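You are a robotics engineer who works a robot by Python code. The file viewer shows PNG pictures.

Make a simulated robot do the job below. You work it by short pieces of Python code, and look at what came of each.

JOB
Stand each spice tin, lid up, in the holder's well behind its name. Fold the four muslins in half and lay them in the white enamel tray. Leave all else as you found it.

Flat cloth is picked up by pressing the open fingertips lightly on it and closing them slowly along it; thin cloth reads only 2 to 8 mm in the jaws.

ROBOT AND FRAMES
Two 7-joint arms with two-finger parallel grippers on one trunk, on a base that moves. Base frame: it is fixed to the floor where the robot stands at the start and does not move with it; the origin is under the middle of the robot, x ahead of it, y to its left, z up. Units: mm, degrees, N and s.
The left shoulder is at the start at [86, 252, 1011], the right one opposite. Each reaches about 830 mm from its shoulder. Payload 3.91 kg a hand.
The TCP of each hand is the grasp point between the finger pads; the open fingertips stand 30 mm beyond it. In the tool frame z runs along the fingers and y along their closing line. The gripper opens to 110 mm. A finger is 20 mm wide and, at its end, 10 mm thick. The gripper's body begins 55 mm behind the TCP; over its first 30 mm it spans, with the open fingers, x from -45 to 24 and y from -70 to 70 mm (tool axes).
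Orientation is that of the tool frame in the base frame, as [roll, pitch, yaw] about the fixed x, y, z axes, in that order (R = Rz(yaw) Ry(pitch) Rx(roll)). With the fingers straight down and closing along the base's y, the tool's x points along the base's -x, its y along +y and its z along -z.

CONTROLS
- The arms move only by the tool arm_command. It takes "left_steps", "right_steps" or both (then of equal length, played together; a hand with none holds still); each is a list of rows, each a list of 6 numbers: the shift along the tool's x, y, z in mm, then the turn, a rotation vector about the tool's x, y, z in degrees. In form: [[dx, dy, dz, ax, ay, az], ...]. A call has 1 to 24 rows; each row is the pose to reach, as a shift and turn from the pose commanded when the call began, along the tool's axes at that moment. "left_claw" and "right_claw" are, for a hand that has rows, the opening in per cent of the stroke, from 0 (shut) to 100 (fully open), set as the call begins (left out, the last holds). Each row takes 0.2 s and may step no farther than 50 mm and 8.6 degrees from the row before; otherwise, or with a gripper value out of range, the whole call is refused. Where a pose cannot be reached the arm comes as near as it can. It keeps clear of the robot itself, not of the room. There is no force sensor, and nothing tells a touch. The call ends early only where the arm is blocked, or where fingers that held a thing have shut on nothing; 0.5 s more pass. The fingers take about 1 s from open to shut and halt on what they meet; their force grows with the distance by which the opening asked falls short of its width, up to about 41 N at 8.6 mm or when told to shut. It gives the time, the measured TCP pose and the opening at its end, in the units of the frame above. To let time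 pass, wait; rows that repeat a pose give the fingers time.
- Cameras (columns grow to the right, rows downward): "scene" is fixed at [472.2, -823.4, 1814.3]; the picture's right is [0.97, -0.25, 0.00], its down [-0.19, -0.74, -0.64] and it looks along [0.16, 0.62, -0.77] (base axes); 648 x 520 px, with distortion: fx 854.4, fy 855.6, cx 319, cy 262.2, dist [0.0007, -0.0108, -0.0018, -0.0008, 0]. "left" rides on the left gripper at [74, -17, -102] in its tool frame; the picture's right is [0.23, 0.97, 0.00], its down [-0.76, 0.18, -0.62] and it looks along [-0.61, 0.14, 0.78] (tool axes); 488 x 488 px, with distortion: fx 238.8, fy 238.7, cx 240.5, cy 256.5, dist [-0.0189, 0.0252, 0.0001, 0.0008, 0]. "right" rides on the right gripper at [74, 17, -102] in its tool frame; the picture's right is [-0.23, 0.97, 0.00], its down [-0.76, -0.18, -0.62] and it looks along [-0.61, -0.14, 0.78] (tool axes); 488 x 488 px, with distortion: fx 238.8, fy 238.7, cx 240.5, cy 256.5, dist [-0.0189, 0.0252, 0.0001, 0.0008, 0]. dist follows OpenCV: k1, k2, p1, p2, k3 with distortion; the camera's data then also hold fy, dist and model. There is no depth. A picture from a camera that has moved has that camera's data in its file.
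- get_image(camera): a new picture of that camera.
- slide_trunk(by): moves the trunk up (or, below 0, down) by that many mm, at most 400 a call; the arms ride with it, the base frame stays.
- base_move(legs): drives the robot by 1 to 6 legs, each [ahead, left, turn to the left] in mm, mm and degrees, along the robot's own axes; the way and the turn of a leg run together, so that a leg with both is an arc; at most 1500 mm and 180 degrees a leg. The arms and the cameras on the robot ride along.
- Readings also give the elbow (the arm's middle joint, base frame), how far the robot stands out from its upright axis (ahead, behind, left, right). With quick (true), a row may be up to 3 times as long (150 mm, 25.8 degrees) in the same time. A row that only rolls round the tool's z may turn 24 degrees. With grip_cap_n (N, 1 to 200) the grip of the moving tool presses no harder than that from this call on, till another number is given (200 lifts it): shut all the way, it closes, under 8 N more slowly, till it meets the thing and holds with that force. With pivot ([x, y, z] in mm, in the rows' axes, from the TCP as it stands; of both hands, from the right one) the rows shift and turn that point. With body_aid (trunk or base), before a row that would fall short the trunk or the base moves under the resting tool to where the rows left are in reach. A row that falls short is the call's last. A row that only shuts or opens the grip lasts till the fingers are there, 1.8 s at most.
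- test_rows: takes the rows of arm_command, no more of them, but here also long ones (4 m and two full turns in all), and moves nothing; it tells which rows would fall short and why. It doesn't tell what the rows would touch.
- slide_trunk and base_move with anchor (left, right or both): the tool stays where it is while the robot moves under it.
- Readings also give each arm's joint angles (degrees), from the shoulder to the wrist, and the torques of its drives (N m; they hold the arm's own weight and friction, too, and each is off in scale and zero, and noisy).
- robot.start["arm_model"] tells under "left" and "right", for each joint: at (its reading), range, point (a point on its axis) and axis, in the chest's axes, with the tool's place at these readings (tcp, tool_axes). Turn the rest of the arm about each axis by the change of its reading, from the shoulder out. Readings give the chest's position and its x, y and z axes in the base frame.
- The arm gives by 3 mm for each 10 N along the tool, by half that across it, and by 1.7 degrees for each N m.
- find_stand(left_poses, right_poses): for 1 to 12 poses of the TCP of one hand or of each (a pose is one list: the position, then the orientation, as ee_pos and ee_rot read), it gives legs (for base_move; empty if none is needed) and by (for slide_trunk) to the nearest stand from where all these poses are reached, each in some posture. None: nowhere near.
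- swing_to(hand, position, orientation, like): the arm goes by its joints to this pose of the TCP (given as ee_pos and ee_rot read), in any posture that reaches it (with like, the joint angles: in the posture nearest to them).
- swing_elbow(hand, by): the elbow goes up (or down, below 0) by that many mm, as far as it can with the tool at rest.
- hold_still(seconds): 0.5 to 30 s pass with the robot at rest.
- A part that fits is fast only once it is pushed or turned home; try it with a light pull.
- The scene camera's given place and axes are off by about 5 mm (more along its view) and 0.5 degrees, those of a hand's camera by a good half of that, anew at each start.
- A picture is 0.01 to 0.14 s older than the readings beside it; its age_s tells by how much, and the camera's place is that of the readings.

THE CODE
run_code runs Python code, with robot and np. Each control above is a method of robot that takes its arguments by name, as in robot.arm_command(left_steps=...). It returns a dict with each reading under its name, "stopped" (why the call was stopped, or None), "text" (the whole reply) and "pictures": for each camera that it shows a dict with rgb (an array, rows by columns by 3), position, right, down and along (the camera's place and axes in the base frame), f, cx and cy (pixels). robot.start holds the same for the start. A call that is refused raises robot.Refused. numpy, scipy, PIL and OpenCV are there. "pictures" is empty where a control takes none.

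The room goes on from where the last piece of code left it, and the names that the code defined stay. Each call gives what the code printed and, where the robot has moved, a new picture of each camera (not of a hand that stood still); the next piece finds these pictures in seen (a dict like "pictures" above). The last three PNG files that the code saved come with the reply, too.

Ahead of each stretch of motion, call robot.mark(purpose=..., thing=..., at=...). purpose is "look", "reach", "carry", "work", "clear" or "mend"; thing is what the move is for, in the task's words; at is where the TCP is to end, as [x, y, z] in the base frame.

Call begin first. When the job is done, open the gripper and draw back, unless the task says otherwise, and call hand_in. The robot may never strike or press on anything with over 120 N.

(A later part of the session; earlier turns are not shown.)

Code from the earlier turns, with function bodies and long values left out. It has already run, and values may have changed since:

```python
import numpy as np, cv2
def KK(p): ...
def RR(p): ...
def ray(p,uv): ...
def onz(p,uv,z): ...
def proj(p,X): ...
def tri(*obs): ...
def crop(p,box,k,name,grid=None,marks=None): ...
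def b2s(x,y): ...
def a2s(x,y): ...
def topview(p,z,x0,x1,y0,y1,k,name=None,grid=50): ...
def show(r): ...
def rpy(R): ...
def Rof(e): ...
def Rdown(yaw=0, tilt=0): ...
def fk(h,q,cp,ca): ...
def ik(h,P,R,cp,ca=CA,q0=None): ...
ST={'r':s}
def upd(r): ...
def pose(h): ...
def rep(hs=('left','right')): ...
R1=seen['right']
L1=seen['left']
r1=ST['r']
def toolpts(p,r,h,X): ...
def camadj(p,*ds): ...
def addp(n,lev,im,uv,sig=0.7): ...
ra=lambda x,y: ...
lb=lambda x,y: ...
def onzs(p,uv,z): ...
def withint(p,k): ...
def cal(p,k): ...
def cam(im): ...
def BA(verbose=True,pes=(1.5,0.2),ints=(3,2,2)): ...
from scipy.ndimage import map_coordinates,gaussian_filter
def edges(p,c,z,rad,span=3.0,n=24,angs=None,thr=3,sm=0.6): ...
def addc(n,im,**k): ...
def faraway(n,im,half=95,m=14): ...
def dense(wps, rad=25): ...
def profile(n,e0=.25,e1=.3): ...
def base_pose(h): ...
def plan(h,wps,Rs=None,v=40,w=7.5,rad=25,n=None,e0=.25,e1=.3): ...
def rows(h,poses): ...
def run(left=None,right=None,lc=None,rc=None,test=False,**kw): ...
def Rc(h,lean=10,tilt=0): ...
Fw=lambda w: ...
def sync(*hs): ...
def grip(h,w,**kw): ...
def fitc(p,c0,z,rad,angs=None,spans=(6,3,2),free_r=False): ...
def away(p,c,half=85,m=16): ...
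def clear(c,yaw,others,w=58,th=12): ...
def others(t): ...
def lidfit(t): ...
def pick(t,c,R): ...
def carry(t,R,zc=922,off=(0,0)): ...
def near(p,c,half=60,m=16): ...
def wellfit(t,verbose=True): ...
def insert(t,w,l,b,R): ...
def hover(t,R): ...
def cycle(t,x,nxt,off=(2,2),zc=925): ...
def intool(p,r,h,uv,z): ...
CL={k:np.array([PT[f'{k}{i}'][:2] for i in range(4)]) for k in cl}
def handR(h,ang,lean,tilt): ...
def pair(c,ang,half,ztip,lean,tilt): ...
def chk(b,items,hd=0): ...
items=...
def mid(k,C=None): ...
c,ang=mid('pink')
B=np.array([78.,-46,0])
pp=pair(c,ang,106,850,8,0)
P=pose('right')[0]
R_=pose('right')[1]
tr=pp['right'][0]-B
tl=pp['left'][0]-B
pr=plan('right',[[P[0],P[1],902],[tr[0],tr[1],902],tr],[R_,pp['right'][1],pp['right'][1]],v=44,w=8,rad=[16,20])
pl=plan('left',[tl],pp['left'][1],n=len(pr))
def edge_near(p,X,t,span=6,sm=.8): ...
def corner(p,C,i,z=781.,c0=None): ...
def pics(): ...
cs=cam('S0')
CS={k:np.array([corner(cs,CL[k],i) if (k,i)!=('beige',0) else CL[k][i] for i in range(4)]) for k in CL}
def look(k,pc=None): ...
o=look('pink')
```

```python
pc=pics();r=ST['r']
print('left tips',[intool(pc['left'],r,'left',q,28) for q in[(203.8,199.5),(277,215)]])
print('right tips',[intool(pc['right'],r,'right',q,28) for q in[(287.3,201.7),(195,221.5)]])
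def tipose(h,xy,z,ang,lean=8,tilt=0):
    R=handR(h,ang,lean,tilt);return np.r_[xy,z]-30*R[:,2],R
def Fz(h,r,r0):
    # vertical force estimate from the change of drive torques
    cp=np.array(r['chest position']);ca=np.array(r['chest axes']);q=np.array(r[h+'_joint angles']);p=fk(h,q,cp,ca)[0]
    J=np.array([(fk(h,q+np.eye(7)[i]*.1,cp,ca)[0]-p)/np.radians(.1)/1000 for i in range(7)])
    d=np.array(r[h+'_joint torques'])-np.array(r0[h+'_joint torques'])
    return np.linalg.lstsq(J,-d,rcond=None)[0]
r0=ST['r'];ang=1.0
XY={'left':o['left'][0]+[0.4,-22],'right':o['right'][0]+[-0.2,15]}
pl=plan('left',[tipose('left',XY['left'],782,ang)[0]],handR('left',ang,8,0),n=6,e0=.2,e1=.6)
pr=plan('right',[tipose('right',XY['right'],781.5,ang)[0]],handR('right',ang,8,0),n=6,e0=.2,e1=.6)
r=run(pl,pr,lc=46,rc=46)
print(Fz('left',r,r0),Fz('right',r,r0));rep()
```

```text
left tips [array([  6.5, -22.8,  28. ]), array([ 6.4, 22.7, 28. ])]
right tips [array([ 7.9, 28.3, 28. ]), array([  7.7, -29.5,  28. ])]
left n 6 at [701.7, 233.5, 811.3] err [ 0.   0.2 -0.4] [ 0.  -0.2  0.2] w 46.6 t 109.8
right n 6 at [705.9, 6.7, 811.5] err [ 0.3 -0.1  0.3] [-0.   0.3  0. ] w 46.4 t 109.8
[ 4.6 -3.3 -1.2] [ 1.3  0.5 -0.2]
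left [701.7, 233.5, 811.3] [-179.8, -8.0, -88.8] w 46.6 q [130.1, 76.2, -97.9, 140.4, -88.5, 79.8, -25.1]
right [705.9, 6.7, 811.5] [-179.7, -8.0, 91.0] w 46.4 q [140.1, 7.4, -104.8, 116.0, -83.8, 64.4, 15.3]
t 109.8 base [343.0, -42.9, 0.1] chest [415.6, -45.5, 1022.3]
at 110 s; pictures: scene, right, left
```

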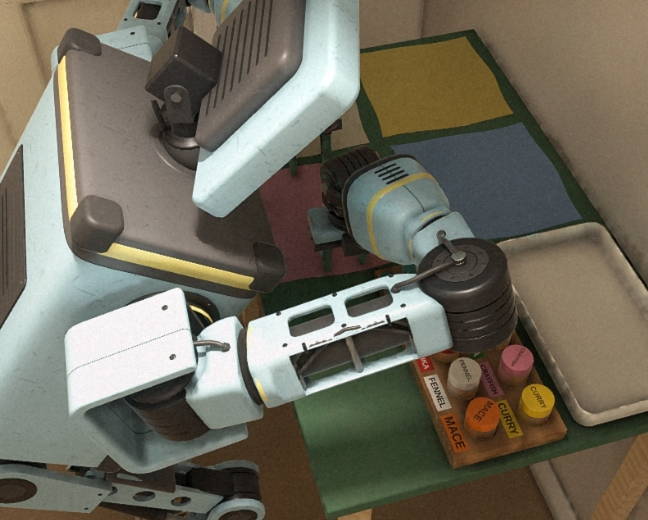

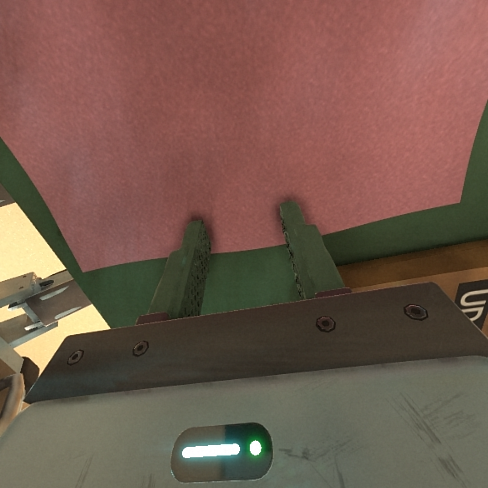

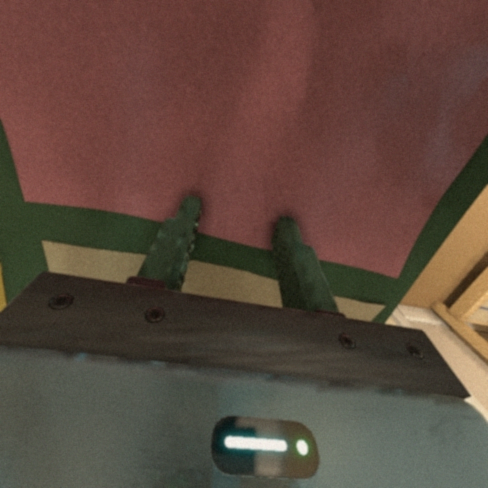

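```python
pc=pics();r=ST['r'];rA=r
o2=look('pink',pc)
print('R110',[intool(cal(R1,'right'),r1,'right',q,30) for q in[(334.5,191.3),(334.7,220.5),(155.3,229.5),(167,252.5)]])
print('L110',[intool(cal(L1,'left'),r1,'left',q,30) for q in[(328,225.5),(315.5,248),(144,186)]])
crop(pc['right'],(150,170,350,290),7,'a.png',10);crop(pc['left'],(150,170,350,290),7,'b.png',10)
```

```text
left [-4.1  3.8] [-1.1  2.8] len 255.3 252.2 z cloth 782.7 mid [701.  250.8]
right [-3.6 -3.8] [-1.5 -1.2] len 254.1 251.9 z cloth 782.2 mid [705.7  -4.1]
R110 [array([ 7.3, 55.9, 30. ]), array([-12.8,  56.2,  30. ]), array([  7.2, -57.7,  30. ]), array([-12.2, -58.2,  30. ])]
L110 [array([ 6.4, 58.7, 30. ]), array([-12.3,  58.4,  30. ]), array([  6.8, -57.3,  30. ])]
at 110 s; pictures: right.png, a.png, b.png
```

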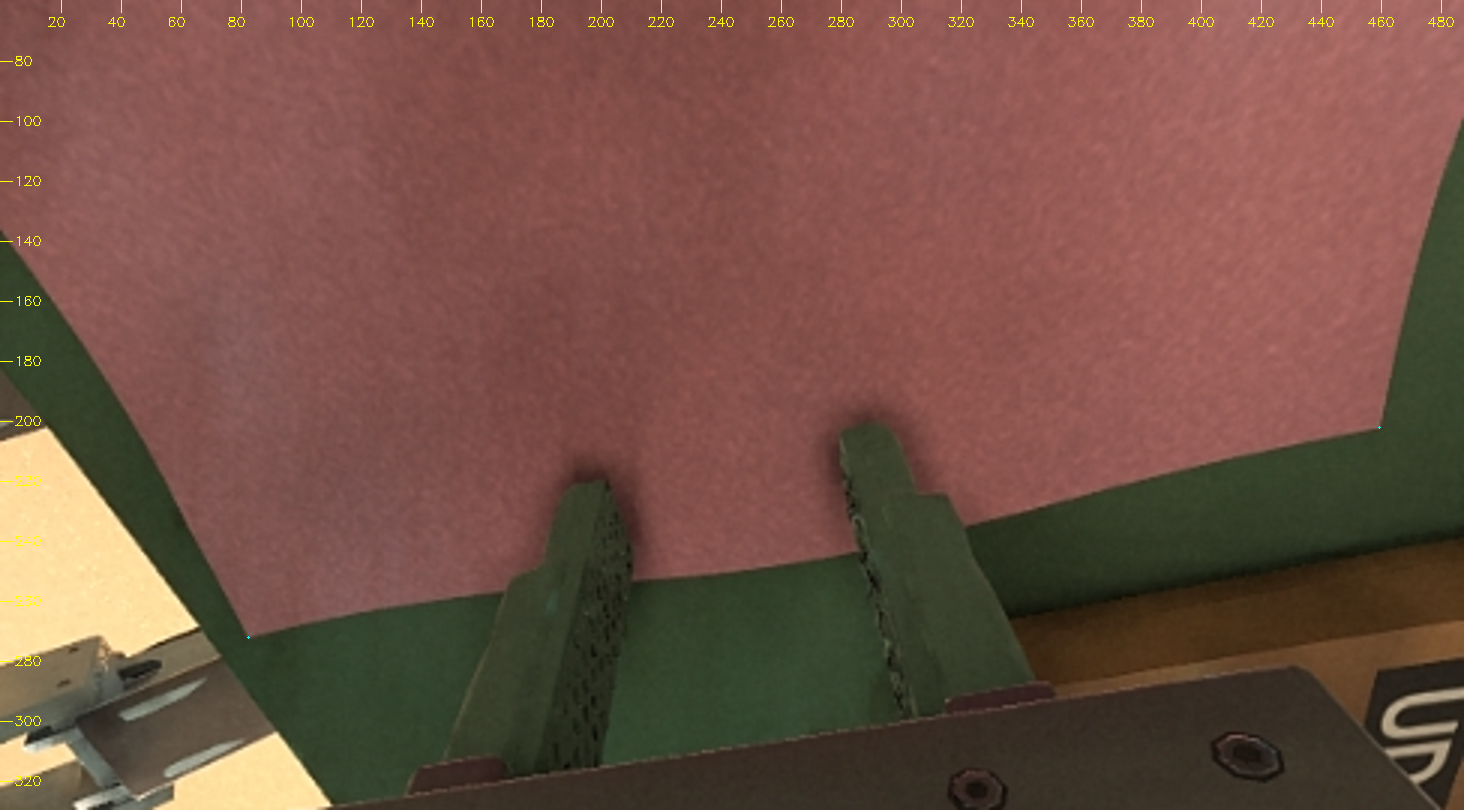

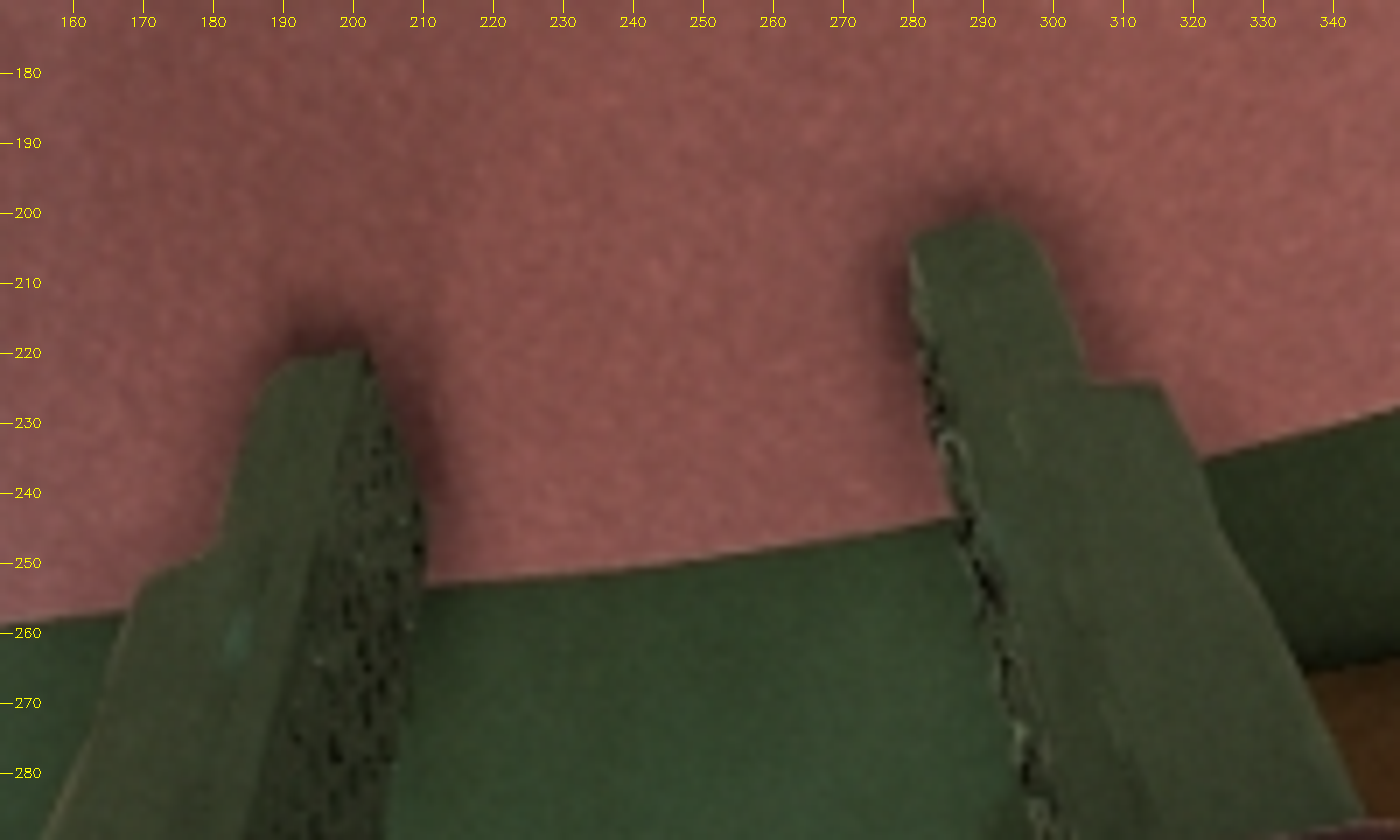

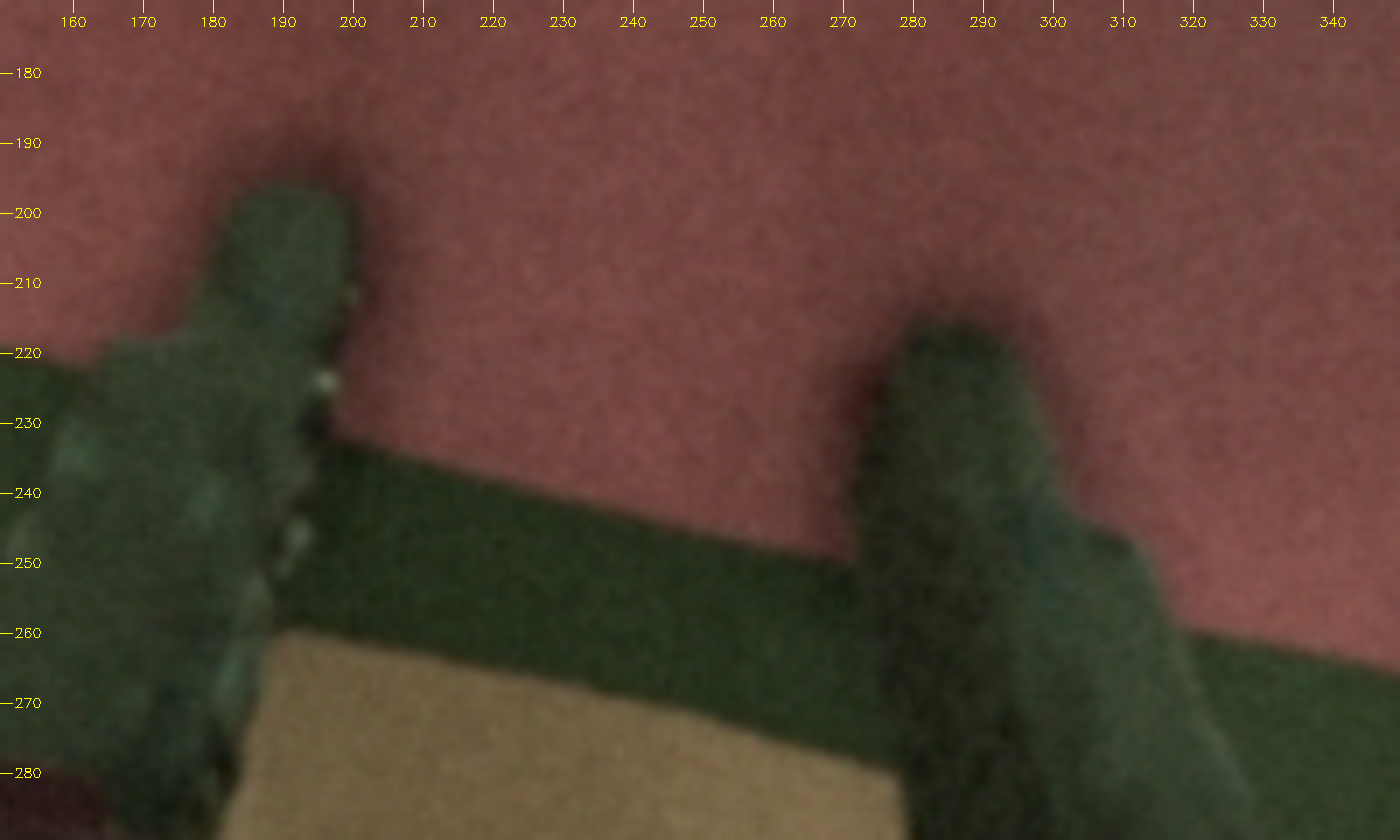

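```python
def shift(h,d): p,R=base_pose(h);return [(p+np.array(d,float),R)]
r=run(shift('left',[-.4,0,-5.2]),shift('right',[0,0,-5]))
print(Fz('left',r,rA),Fz('right',r,rA))
```

```text
left n 1 at [700.7, 232.8, 810.8] err [-0.6 -0.5  4.3] [ 0.2  0.3 -0.2] w 43.8 t 110.6
right n 1 at [705.9, 6.8, 811.1] err [0.3 0.  4.9] [ 0.1  0.2 -0.1] w 46.4 t 110.6
[-2.9  2.2  8.6] [ 1.4 -3.9 12.2]
at 111 s; pictures: scene
```

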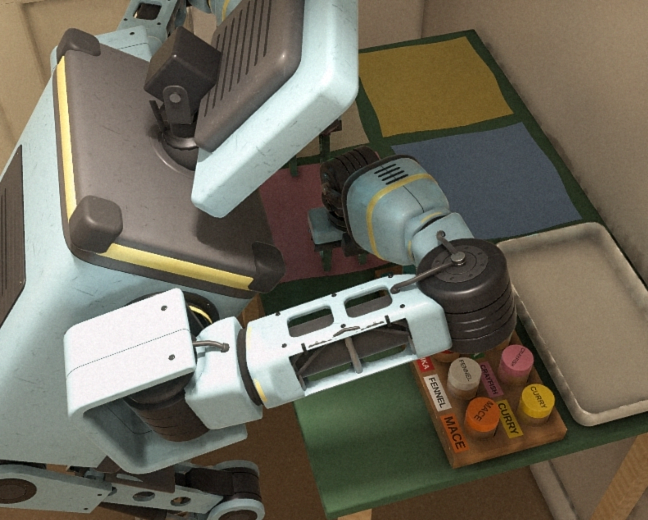

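```python
robot.mark(purpose='work',thing='pink muslin',at=base_pose('right')[0].tolist())
r=run(shift('left',[0,0,1.5])*8,shift('right',[0,0,2])*8,lc=0,rc=0,grip_cap_n=25)
pc=pics();crop(pc['right'],(60,100,420,330),4,'a.png',20);crop(pc['left'],(60,100,420,330),4,'b.png',20)
```

```text
left n 8 at [700.8, 232.4, 810.9] err [-0.5 -0.9  2.9] [-0.3 -0.1  0.2] w 1.7 t 112.6
right n 8 at [704.4, 7.5, 811.1] err [-1.2  0.7  2.9] [0.3 0.2 0. ] w 1.9 t 112.6
at 113 s; pictures: scene, right, left, a.png, b.png
```

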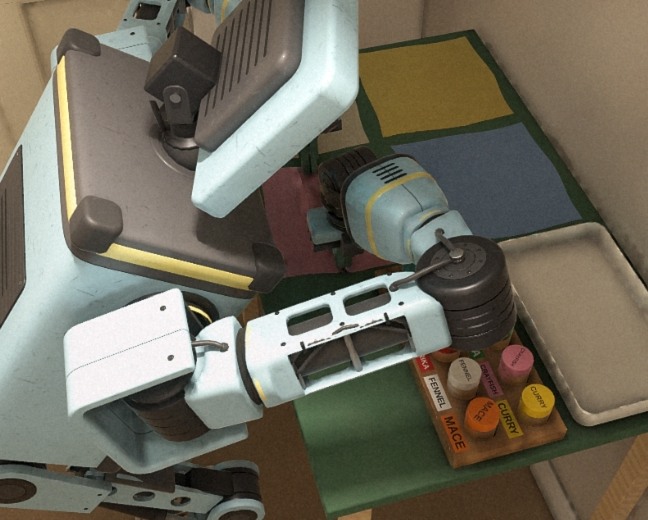

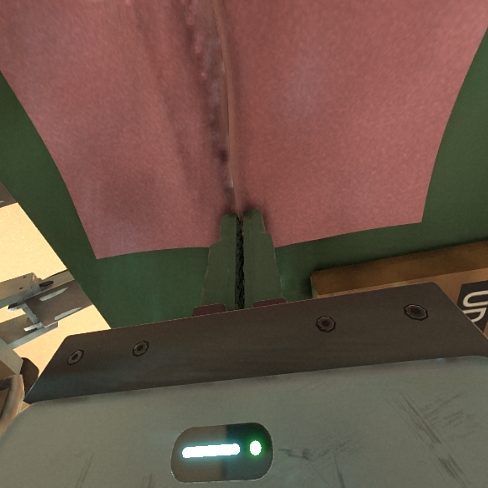

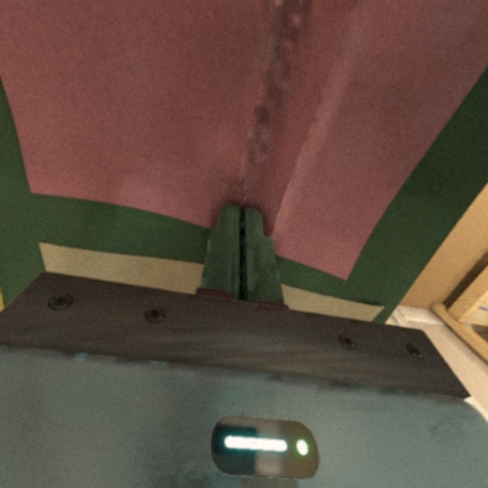

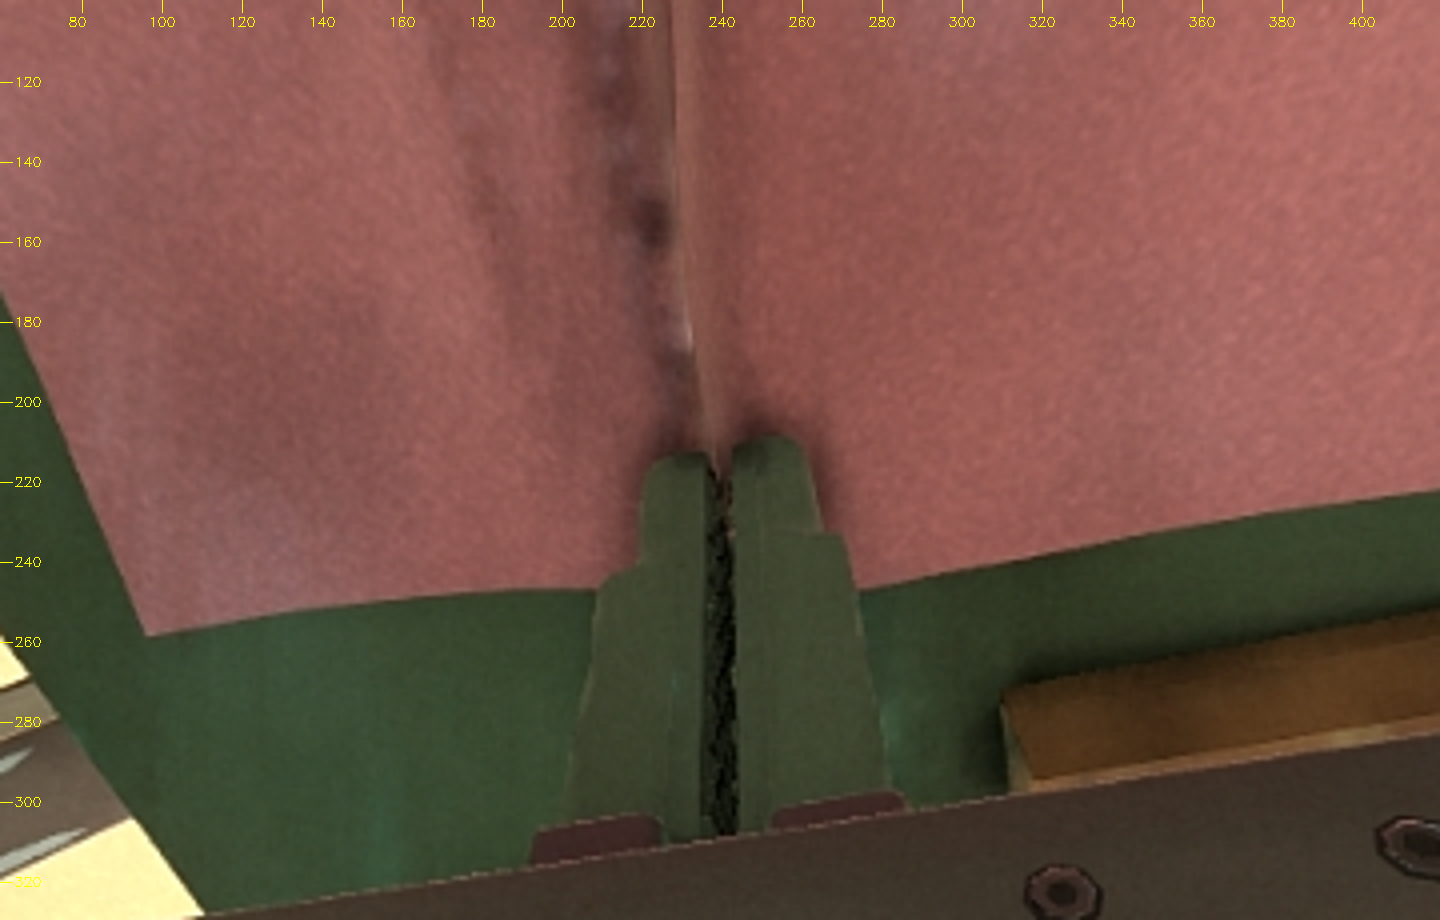

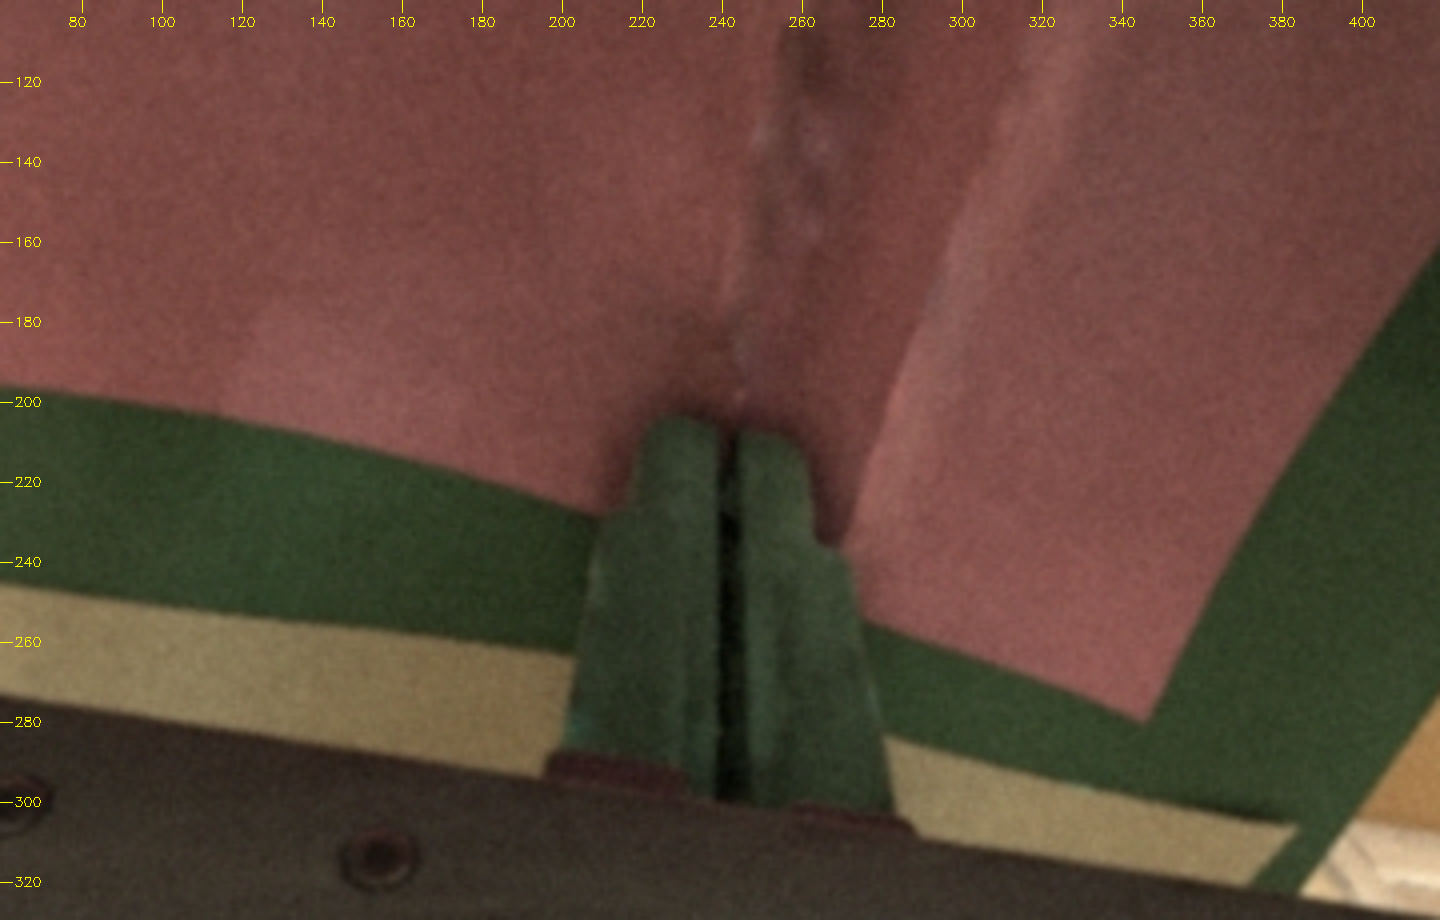

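```python
def tip(h): p,R=pose(h);return p+30*R[:,2]
for h,qs in(('right',[(96,258),(422,221.5)]),('left',[(346,280),(31,192)])):
    print(h,tip(h),[onz(pc[h],q,782.5)-tip(h) for q in qs])
rep()
```

```text
right [704.2  11.8 781.4] [array([-108.3,   -7. ,    1.1]), array([107.5, -21.6,   1.1])]
left [700.9 228.1 781.2] [array([-89.6,  30.7,   1.3]), array([120.6,  14.4,   1.3])]
left [700.8, 232.4, 810.9] [-179.9, -8.3, -88.8] w 1.7 q [129.6, 76.2, -97.5, 140.3, -88.3, 79.6, -25.2]
right [704.4, 7.5, 811.1] [-179.8, -8.3, 91.0] w 1.9 q [140.7, 7.1, -105.4, 116.1, -83.6, 63.5, 15.3]
t 112.6 base [342.9, -42.9, 0.1] chest [415.0, -46.1, 1022.0]
at 113 s; pictures: none, as the robot has not moved
```

```python
def pairpath(keys,half,n,rad=40,e0=.25,e1=.3,lean=8):
    # keys: (cx,cy,ztip,ang,tilt); starts from the commanded poses; both hands move as one
    T={h:base_pose(h)[0]+30*base_pose(h)[1][:,2] for h in('left','right')}
    c0=(T['left']+T['right'])/2;d=T['left']-T['right'];a0=np.degrees(np.arctan2(-d[0],d[1]));h0=np.linalg.norm(d[:2])/2
    z=(base_pose('left')[1][:,2]+base_pose('right')[1][:,2]);t0=np.degrees(np.arctan2(z[0],-z[2]))
    K=np.array([[*c0,a0,t0]]+[list(k) for k in keys],float)
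    pts,par=dense(K[:,:3],rad);A=np.interp(par,np.arange(len(K)),K[:,3]);Tl=np.interp(par,np.arange(len(K)),K[:,4])
    S=np.r_[0,np.cumsum(np.maximum(np.linalg.norm(np.diff(pts,axis=0),axis=1),5*abs(np.diff(Tl)))+1e-9)];u=profile(n,e0,e1);out={'left':[],'right':[]}
    for x in u:
        c=[np.interp(x*S[-1],S,pts[:,k]) for k in range(3)]
        pp=pair(c[:2],np.interp(x*S[-1],S,A),h0+(half-h0)*min(1,2*x),c[2],lean,np.interp(x*S[-1],S,Tl))
        for h in out: out[h].append(pp[h])
    print('max step',max(np.linalg.norm(np.diff([base_pose(h)[0]]+[p for p,_ in out[h]],axis=0),axis=1).max() for h in out).round(1),'half0',round(h0,1))
    return out['left'],out['right']
robot.mark(purpose='work',thing='pink muslin',at=[760,10,990])
pl,pr=pairpath([(703,120,900,0.9,0),(770,120,960,0.9,4)],109.5,10)
print(run(pl,pr,test=True));r=run(pl,pr)
```

```text
max step 27.1 half0 109.1
every row is in reach
left n 10 at [765.9, 232.4, 989.8] err [-0.2 -1.2  0.2] [-0.2  0.  -0. ] w 1.8 t 115.1
right n 10 at [770.2, 7.1, 990.1] err [0.5 0.8 0.5] [ 0.2  0.1 -0.2] w 2.2 t 115.1
at 116 s; pictures: scene, right, left
```

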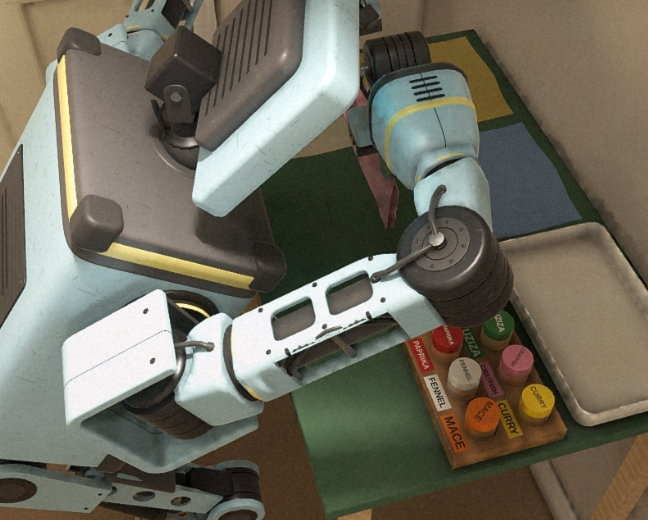

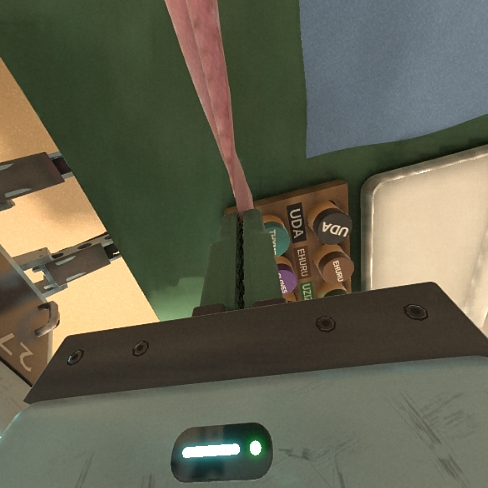

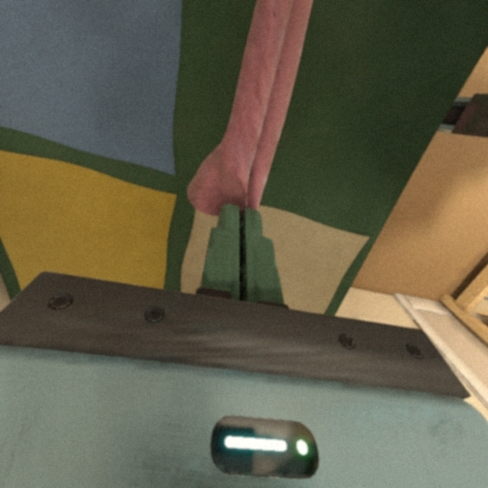

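```python
pc=pics();sc=cal(robot.get_image(camera='scene')['pictures']['scene'],'scene')
crop(sc,(320,60,460,250),6,'a.png',20);crop(pc['left'],(140,0,360,260),4,'b.png',20);crop(pc['right'],(120,0,488,320),4,'c.png',20)
t=tip('right');print(t,proj(sc,[t,t-[0,10,108],t-[0,10,125]]))
```

```text
[772.2  11.4 960.5] [[388.9 173.8]
 [387.  229.9]
 [386.4 237.4]]
at 116 s; pictures: a.png, b.png, c.png
```

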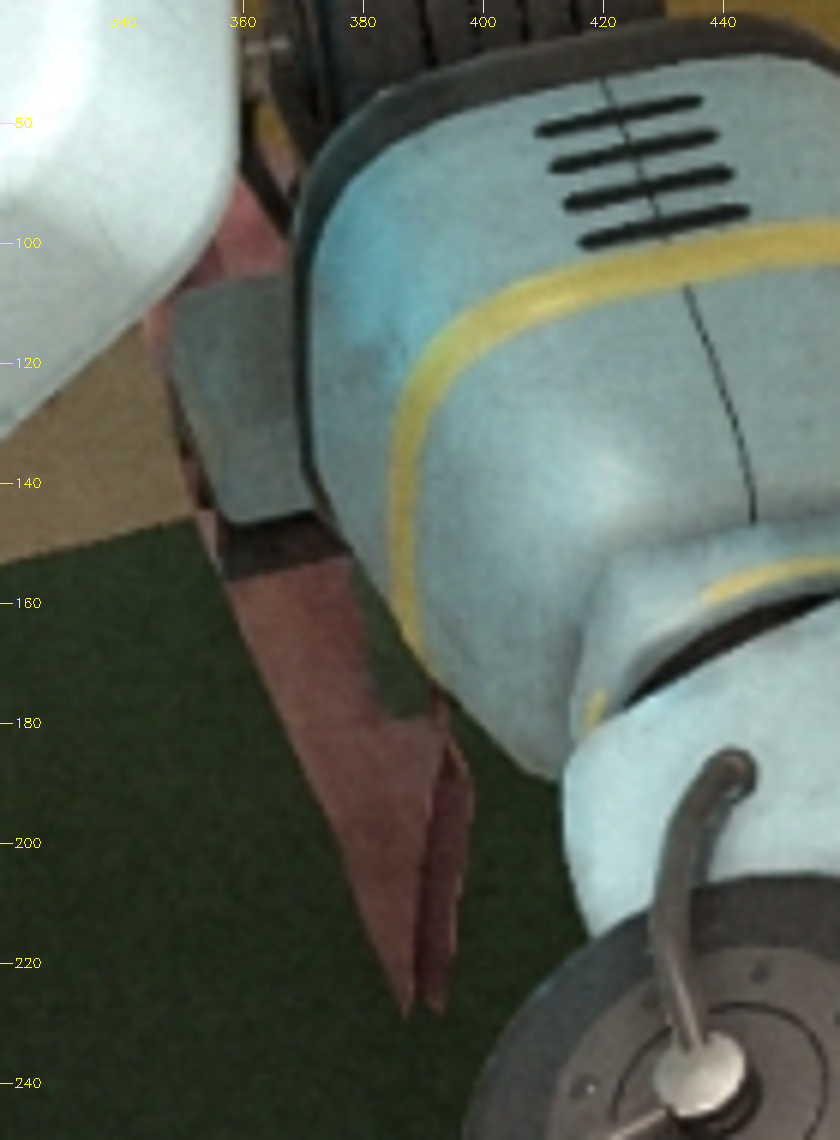

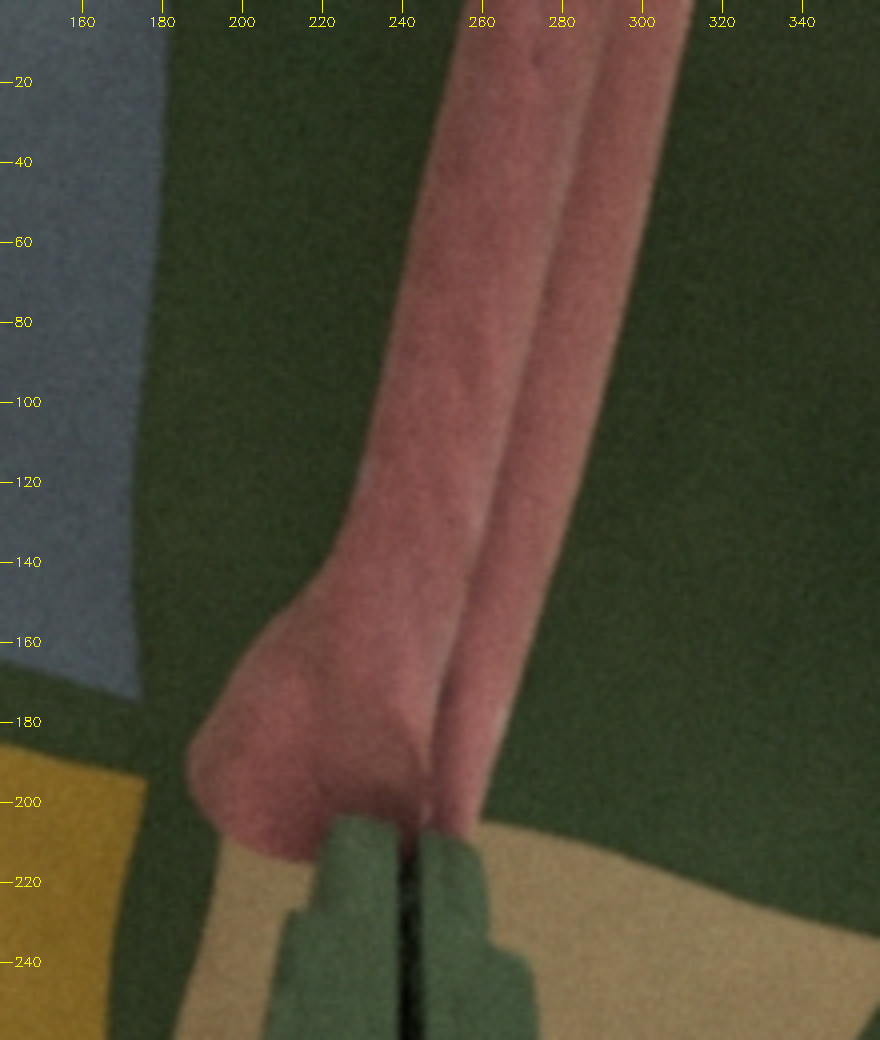

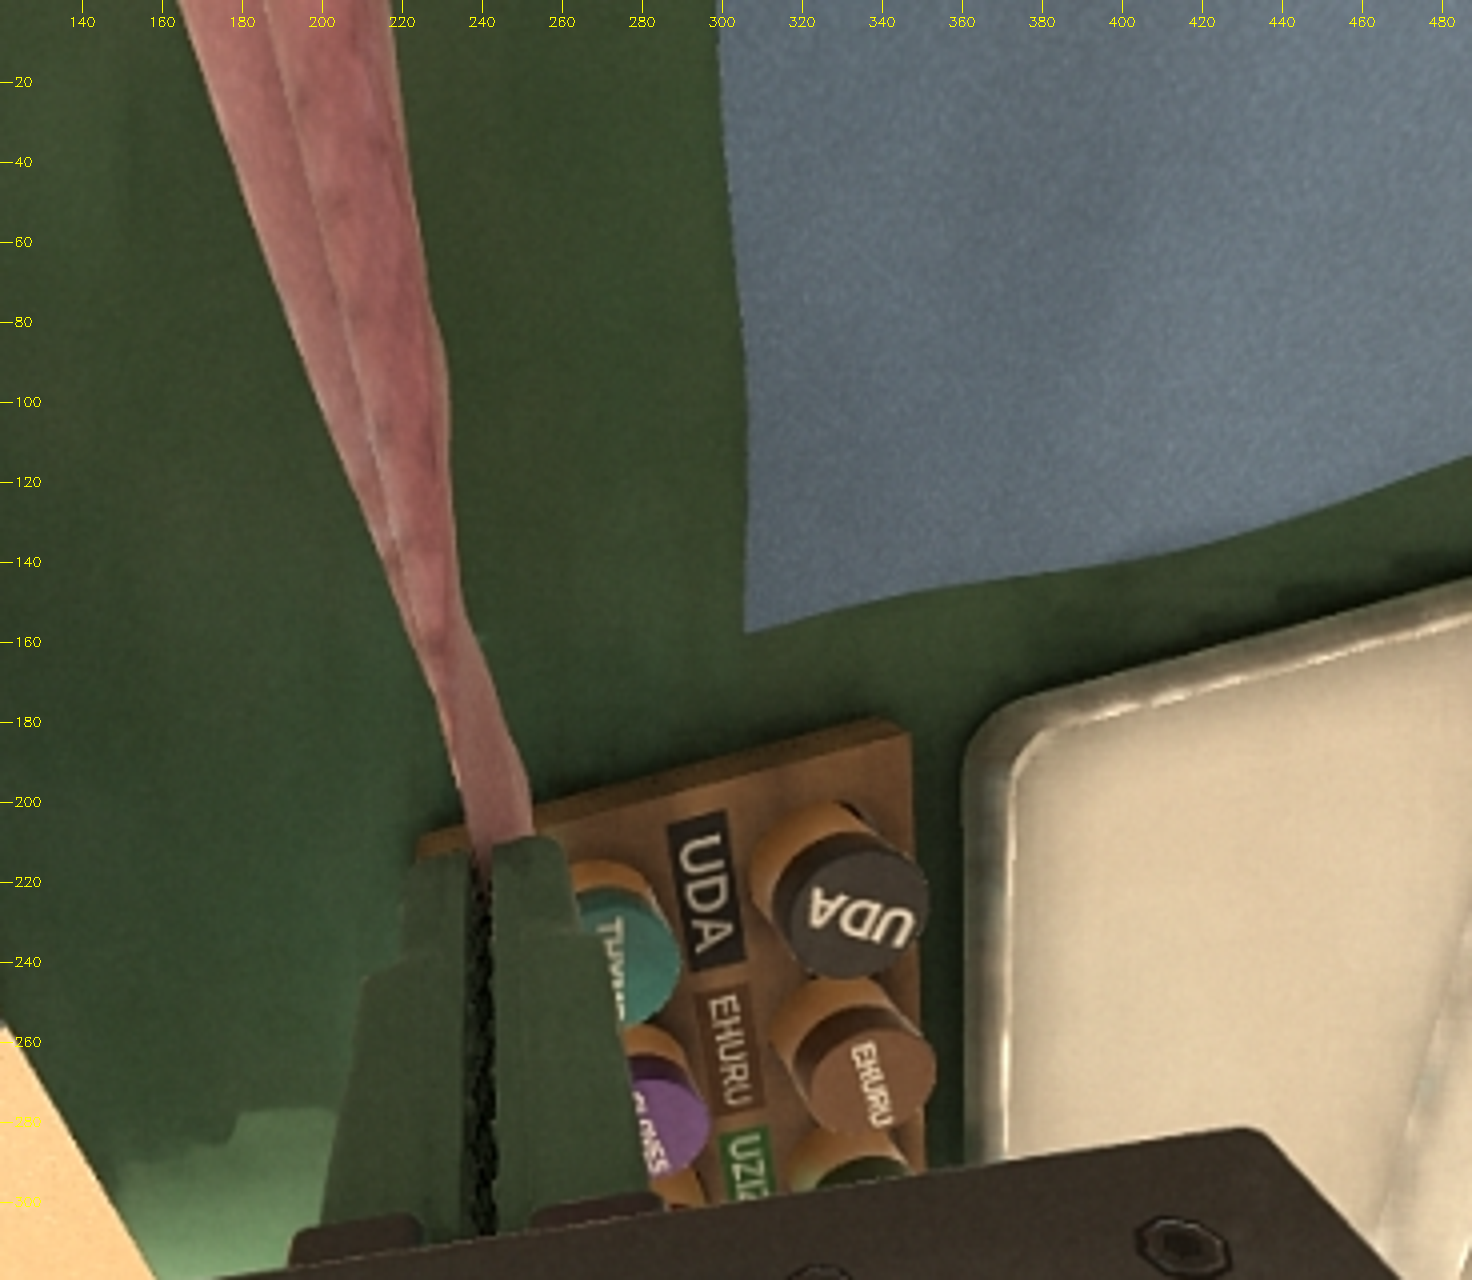

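```python
print([onz(pc['right'],q,812) for q in[(371,220),(369,280),(420,176),(470,163)]])
pl,pr=pairpath([(1020,105,962,1.2,18),(1092,-190,958,2,27),(1098,-190,925,2,27)],109.5,19,rad=[110,25],e0=.2,e1=.3)
t=run(pl,pr,test=True);print(t)
if 'every row' in t:
    robot.mark(purpose='carry',thing='pink muslin',at=[985,-303,830])
    r=run(pl,pr);rep()
```

```text
[array([930.8, -83.9, 812. ]), array([ 933.2, -184.3,  812. ]), array([985.9, -39. , 812. ]), array([1040.3,  -37.1,  812. ])]
max step 36.7 half0 109.5
every row is in reach
left n 19 at [1079.5, -79.2, 951.7] err [-1.1 -2.3  0.2] [-0.3  0.1 -0.4] w 1.8 t 120.6
right n 19 at [1087.9, -301.8, 951.7] err [-0.6  2.3  0.2] [0.4 0.1 0.5] w 2.2 t 120.6
left [1079.5, -79.2, 951.7] [-152.9, -7.4, -92.0] w 1.8 q [136.7, -8.1, -91.5, 34.3, -93.7, 72.6, -46.3]
right [1087.9, -301.8, 951.7] [152.8, -7.5, 96.1] w 2.2 q [139.9, 32.5, -98.0, 60.9, -83.2, 68.1, -65.5]
t 120.6 base [343.0, -42.9, 0.1] chest [416.1, -45.7, 1021.5]
at 121 s; pictures: scene, right, left
```

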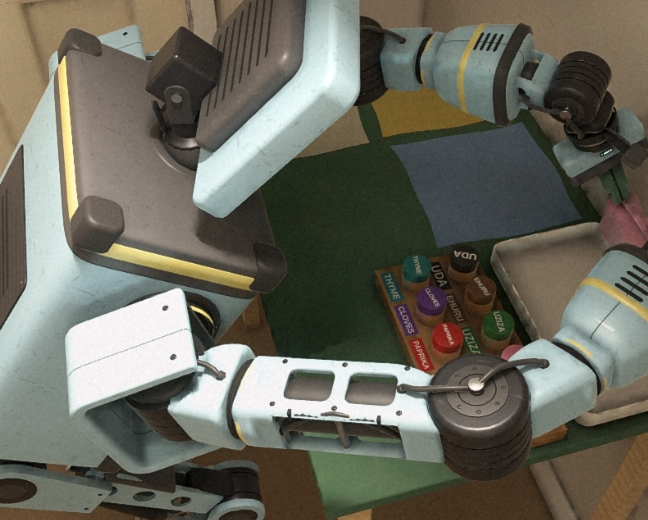

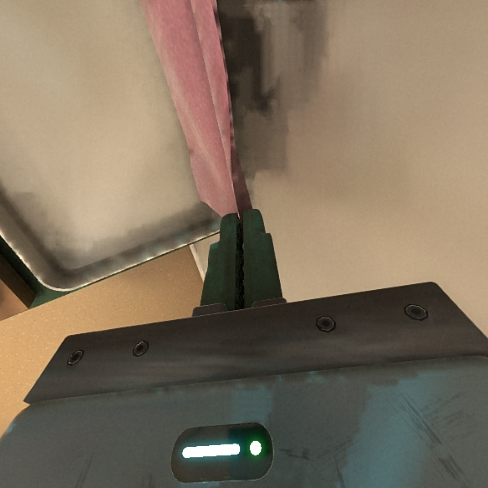

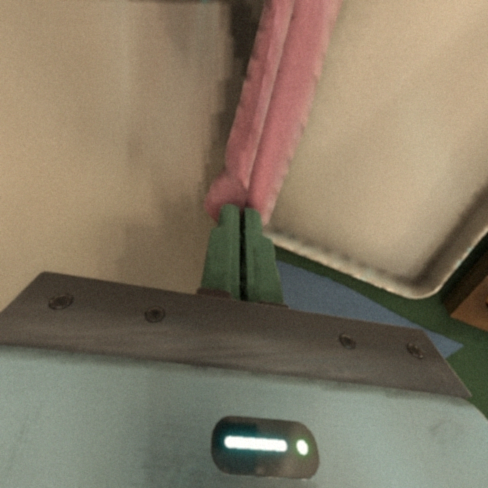

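```python
pc=pics()
_=topview(pc['right'],812,900,1160,-400,-150,3,'a.png',grid=20)
_=topview(pc['left'],812,900,1160,-230,20,3,'b.png',grid=20)
print(tip('left'),tip('right'))
```

```text
[1093.   -83.1  925.2] [1101.2 -296.9  925.2]
at 121 s; pictures: a.png, b.png
```

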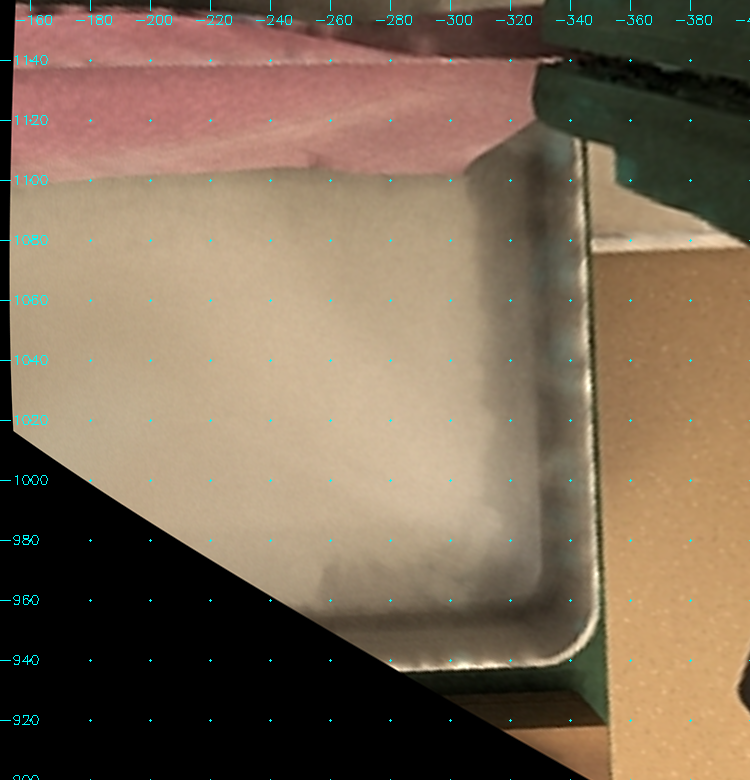

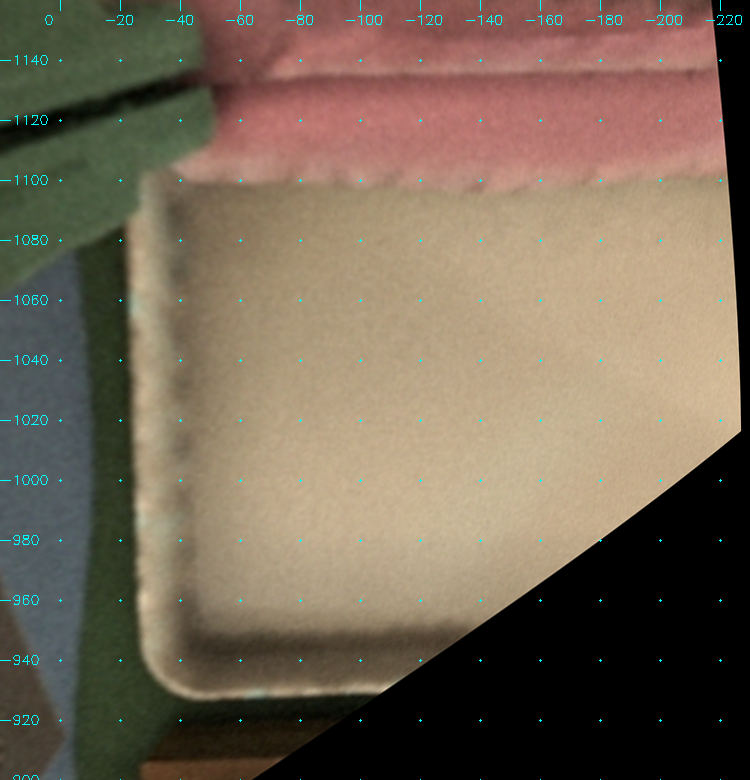

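```python
pl,pr=pairpath([(1098,-190,908,2,27),(990,-192,797,2,13)],106,13,rad=12,e0=.2,e1=.3)
t=run(pl,pr,test=True);print(t)
if 'every row' in t:
    r=run(pl,pr);rep()
```

```text
max step 16.0 half0 109.5
every row is in reach
left n 13 at [979.4, -81.9, 826.1] err [-0.1  0.2  0.2] [ 0.1 -0.2  0. ] w 1.8 t 124.2
right n 13 at [987.3, -301.8, 826.3] err [0.1 0.5 0.4] [ 0.2 -0.3 -0. ] w 2.2 t 124.2
left [979.4, -81.9, 826.1] [-166.7, -7.7, -89.8] w 1.8 q [128.7, 3.8, -96.2, 66.3, -92.9, 73.1, -25.3]
right [987.3, -301.8, 826.3] [166.6, -8.0, 93.8] w 2.2 q [133.9, 43.4, -103.7, 84.7, -84.8, 67.6, -52.2]
t 124.2 base [343.0, -42.9, 0.1] chest [415.8, -45.5, 1022.0]
at 124 s; pictures: scene, right, left
```

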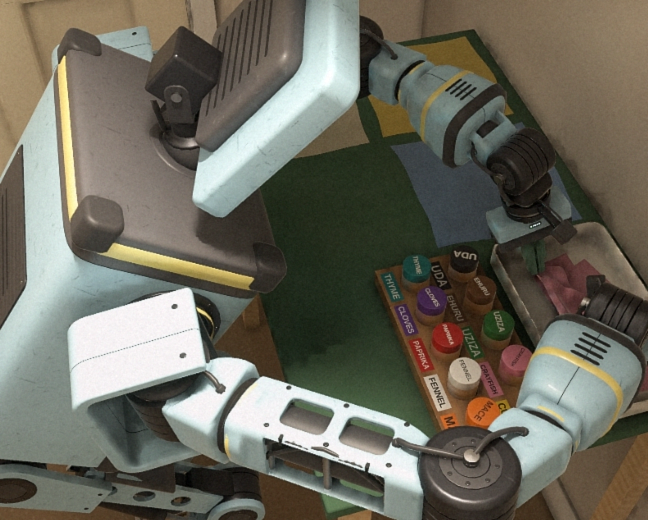

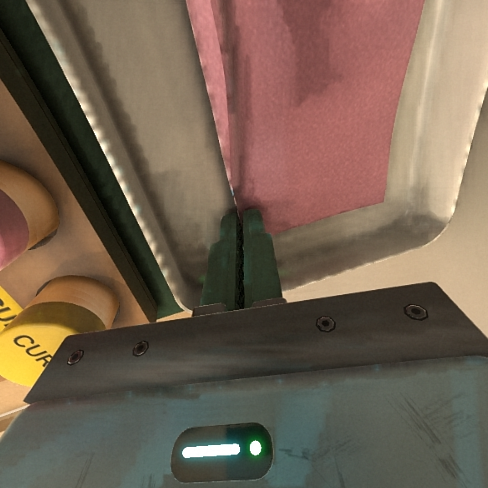

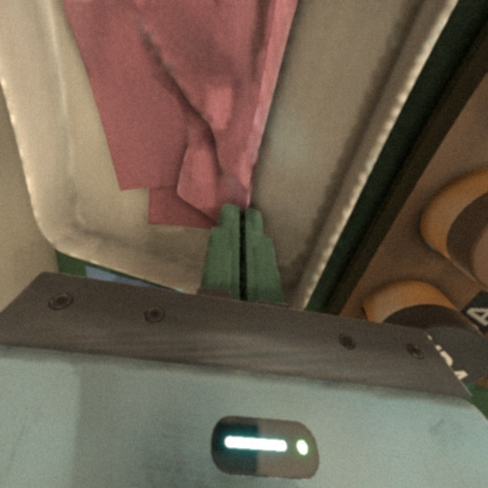

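```python
pc=pics();sc=cal(robot.get_image(camera='scene')['pictures']['scene'],'scene')
crop(pc['left'],(20,0,360,300),4,'a.png',20)
a=topview(pc['left'],786,930,1140,-190,-10,4,'b.png',grid=20)
crop(sc,(490,210,648,340),8,'c.png',20)
print([onz(pc['left'],q,786) for q in[(120,190),(149,188),(148,223),(210,227),(63,0)]],[onz(pc['right'],q,786) for q in[(384,202),(275,232),(424,0)]])
```

```text
[array([1075.6,  -71.6,  786. ]), array([1053.7,  -80. ,  786. ]), array([1052.6,  -53.2,  786. ]), array([1005.7,  -66.3,  786. ]), array([1105.5, -162.1,  786. ])] [array([1102. , -315.3,  786. ]), array([1016.2, -316. ,  786. ]), array([1109.6, -210.4,  786. ])]
at 124 s; pictures: a.png, b.png, c.png
```

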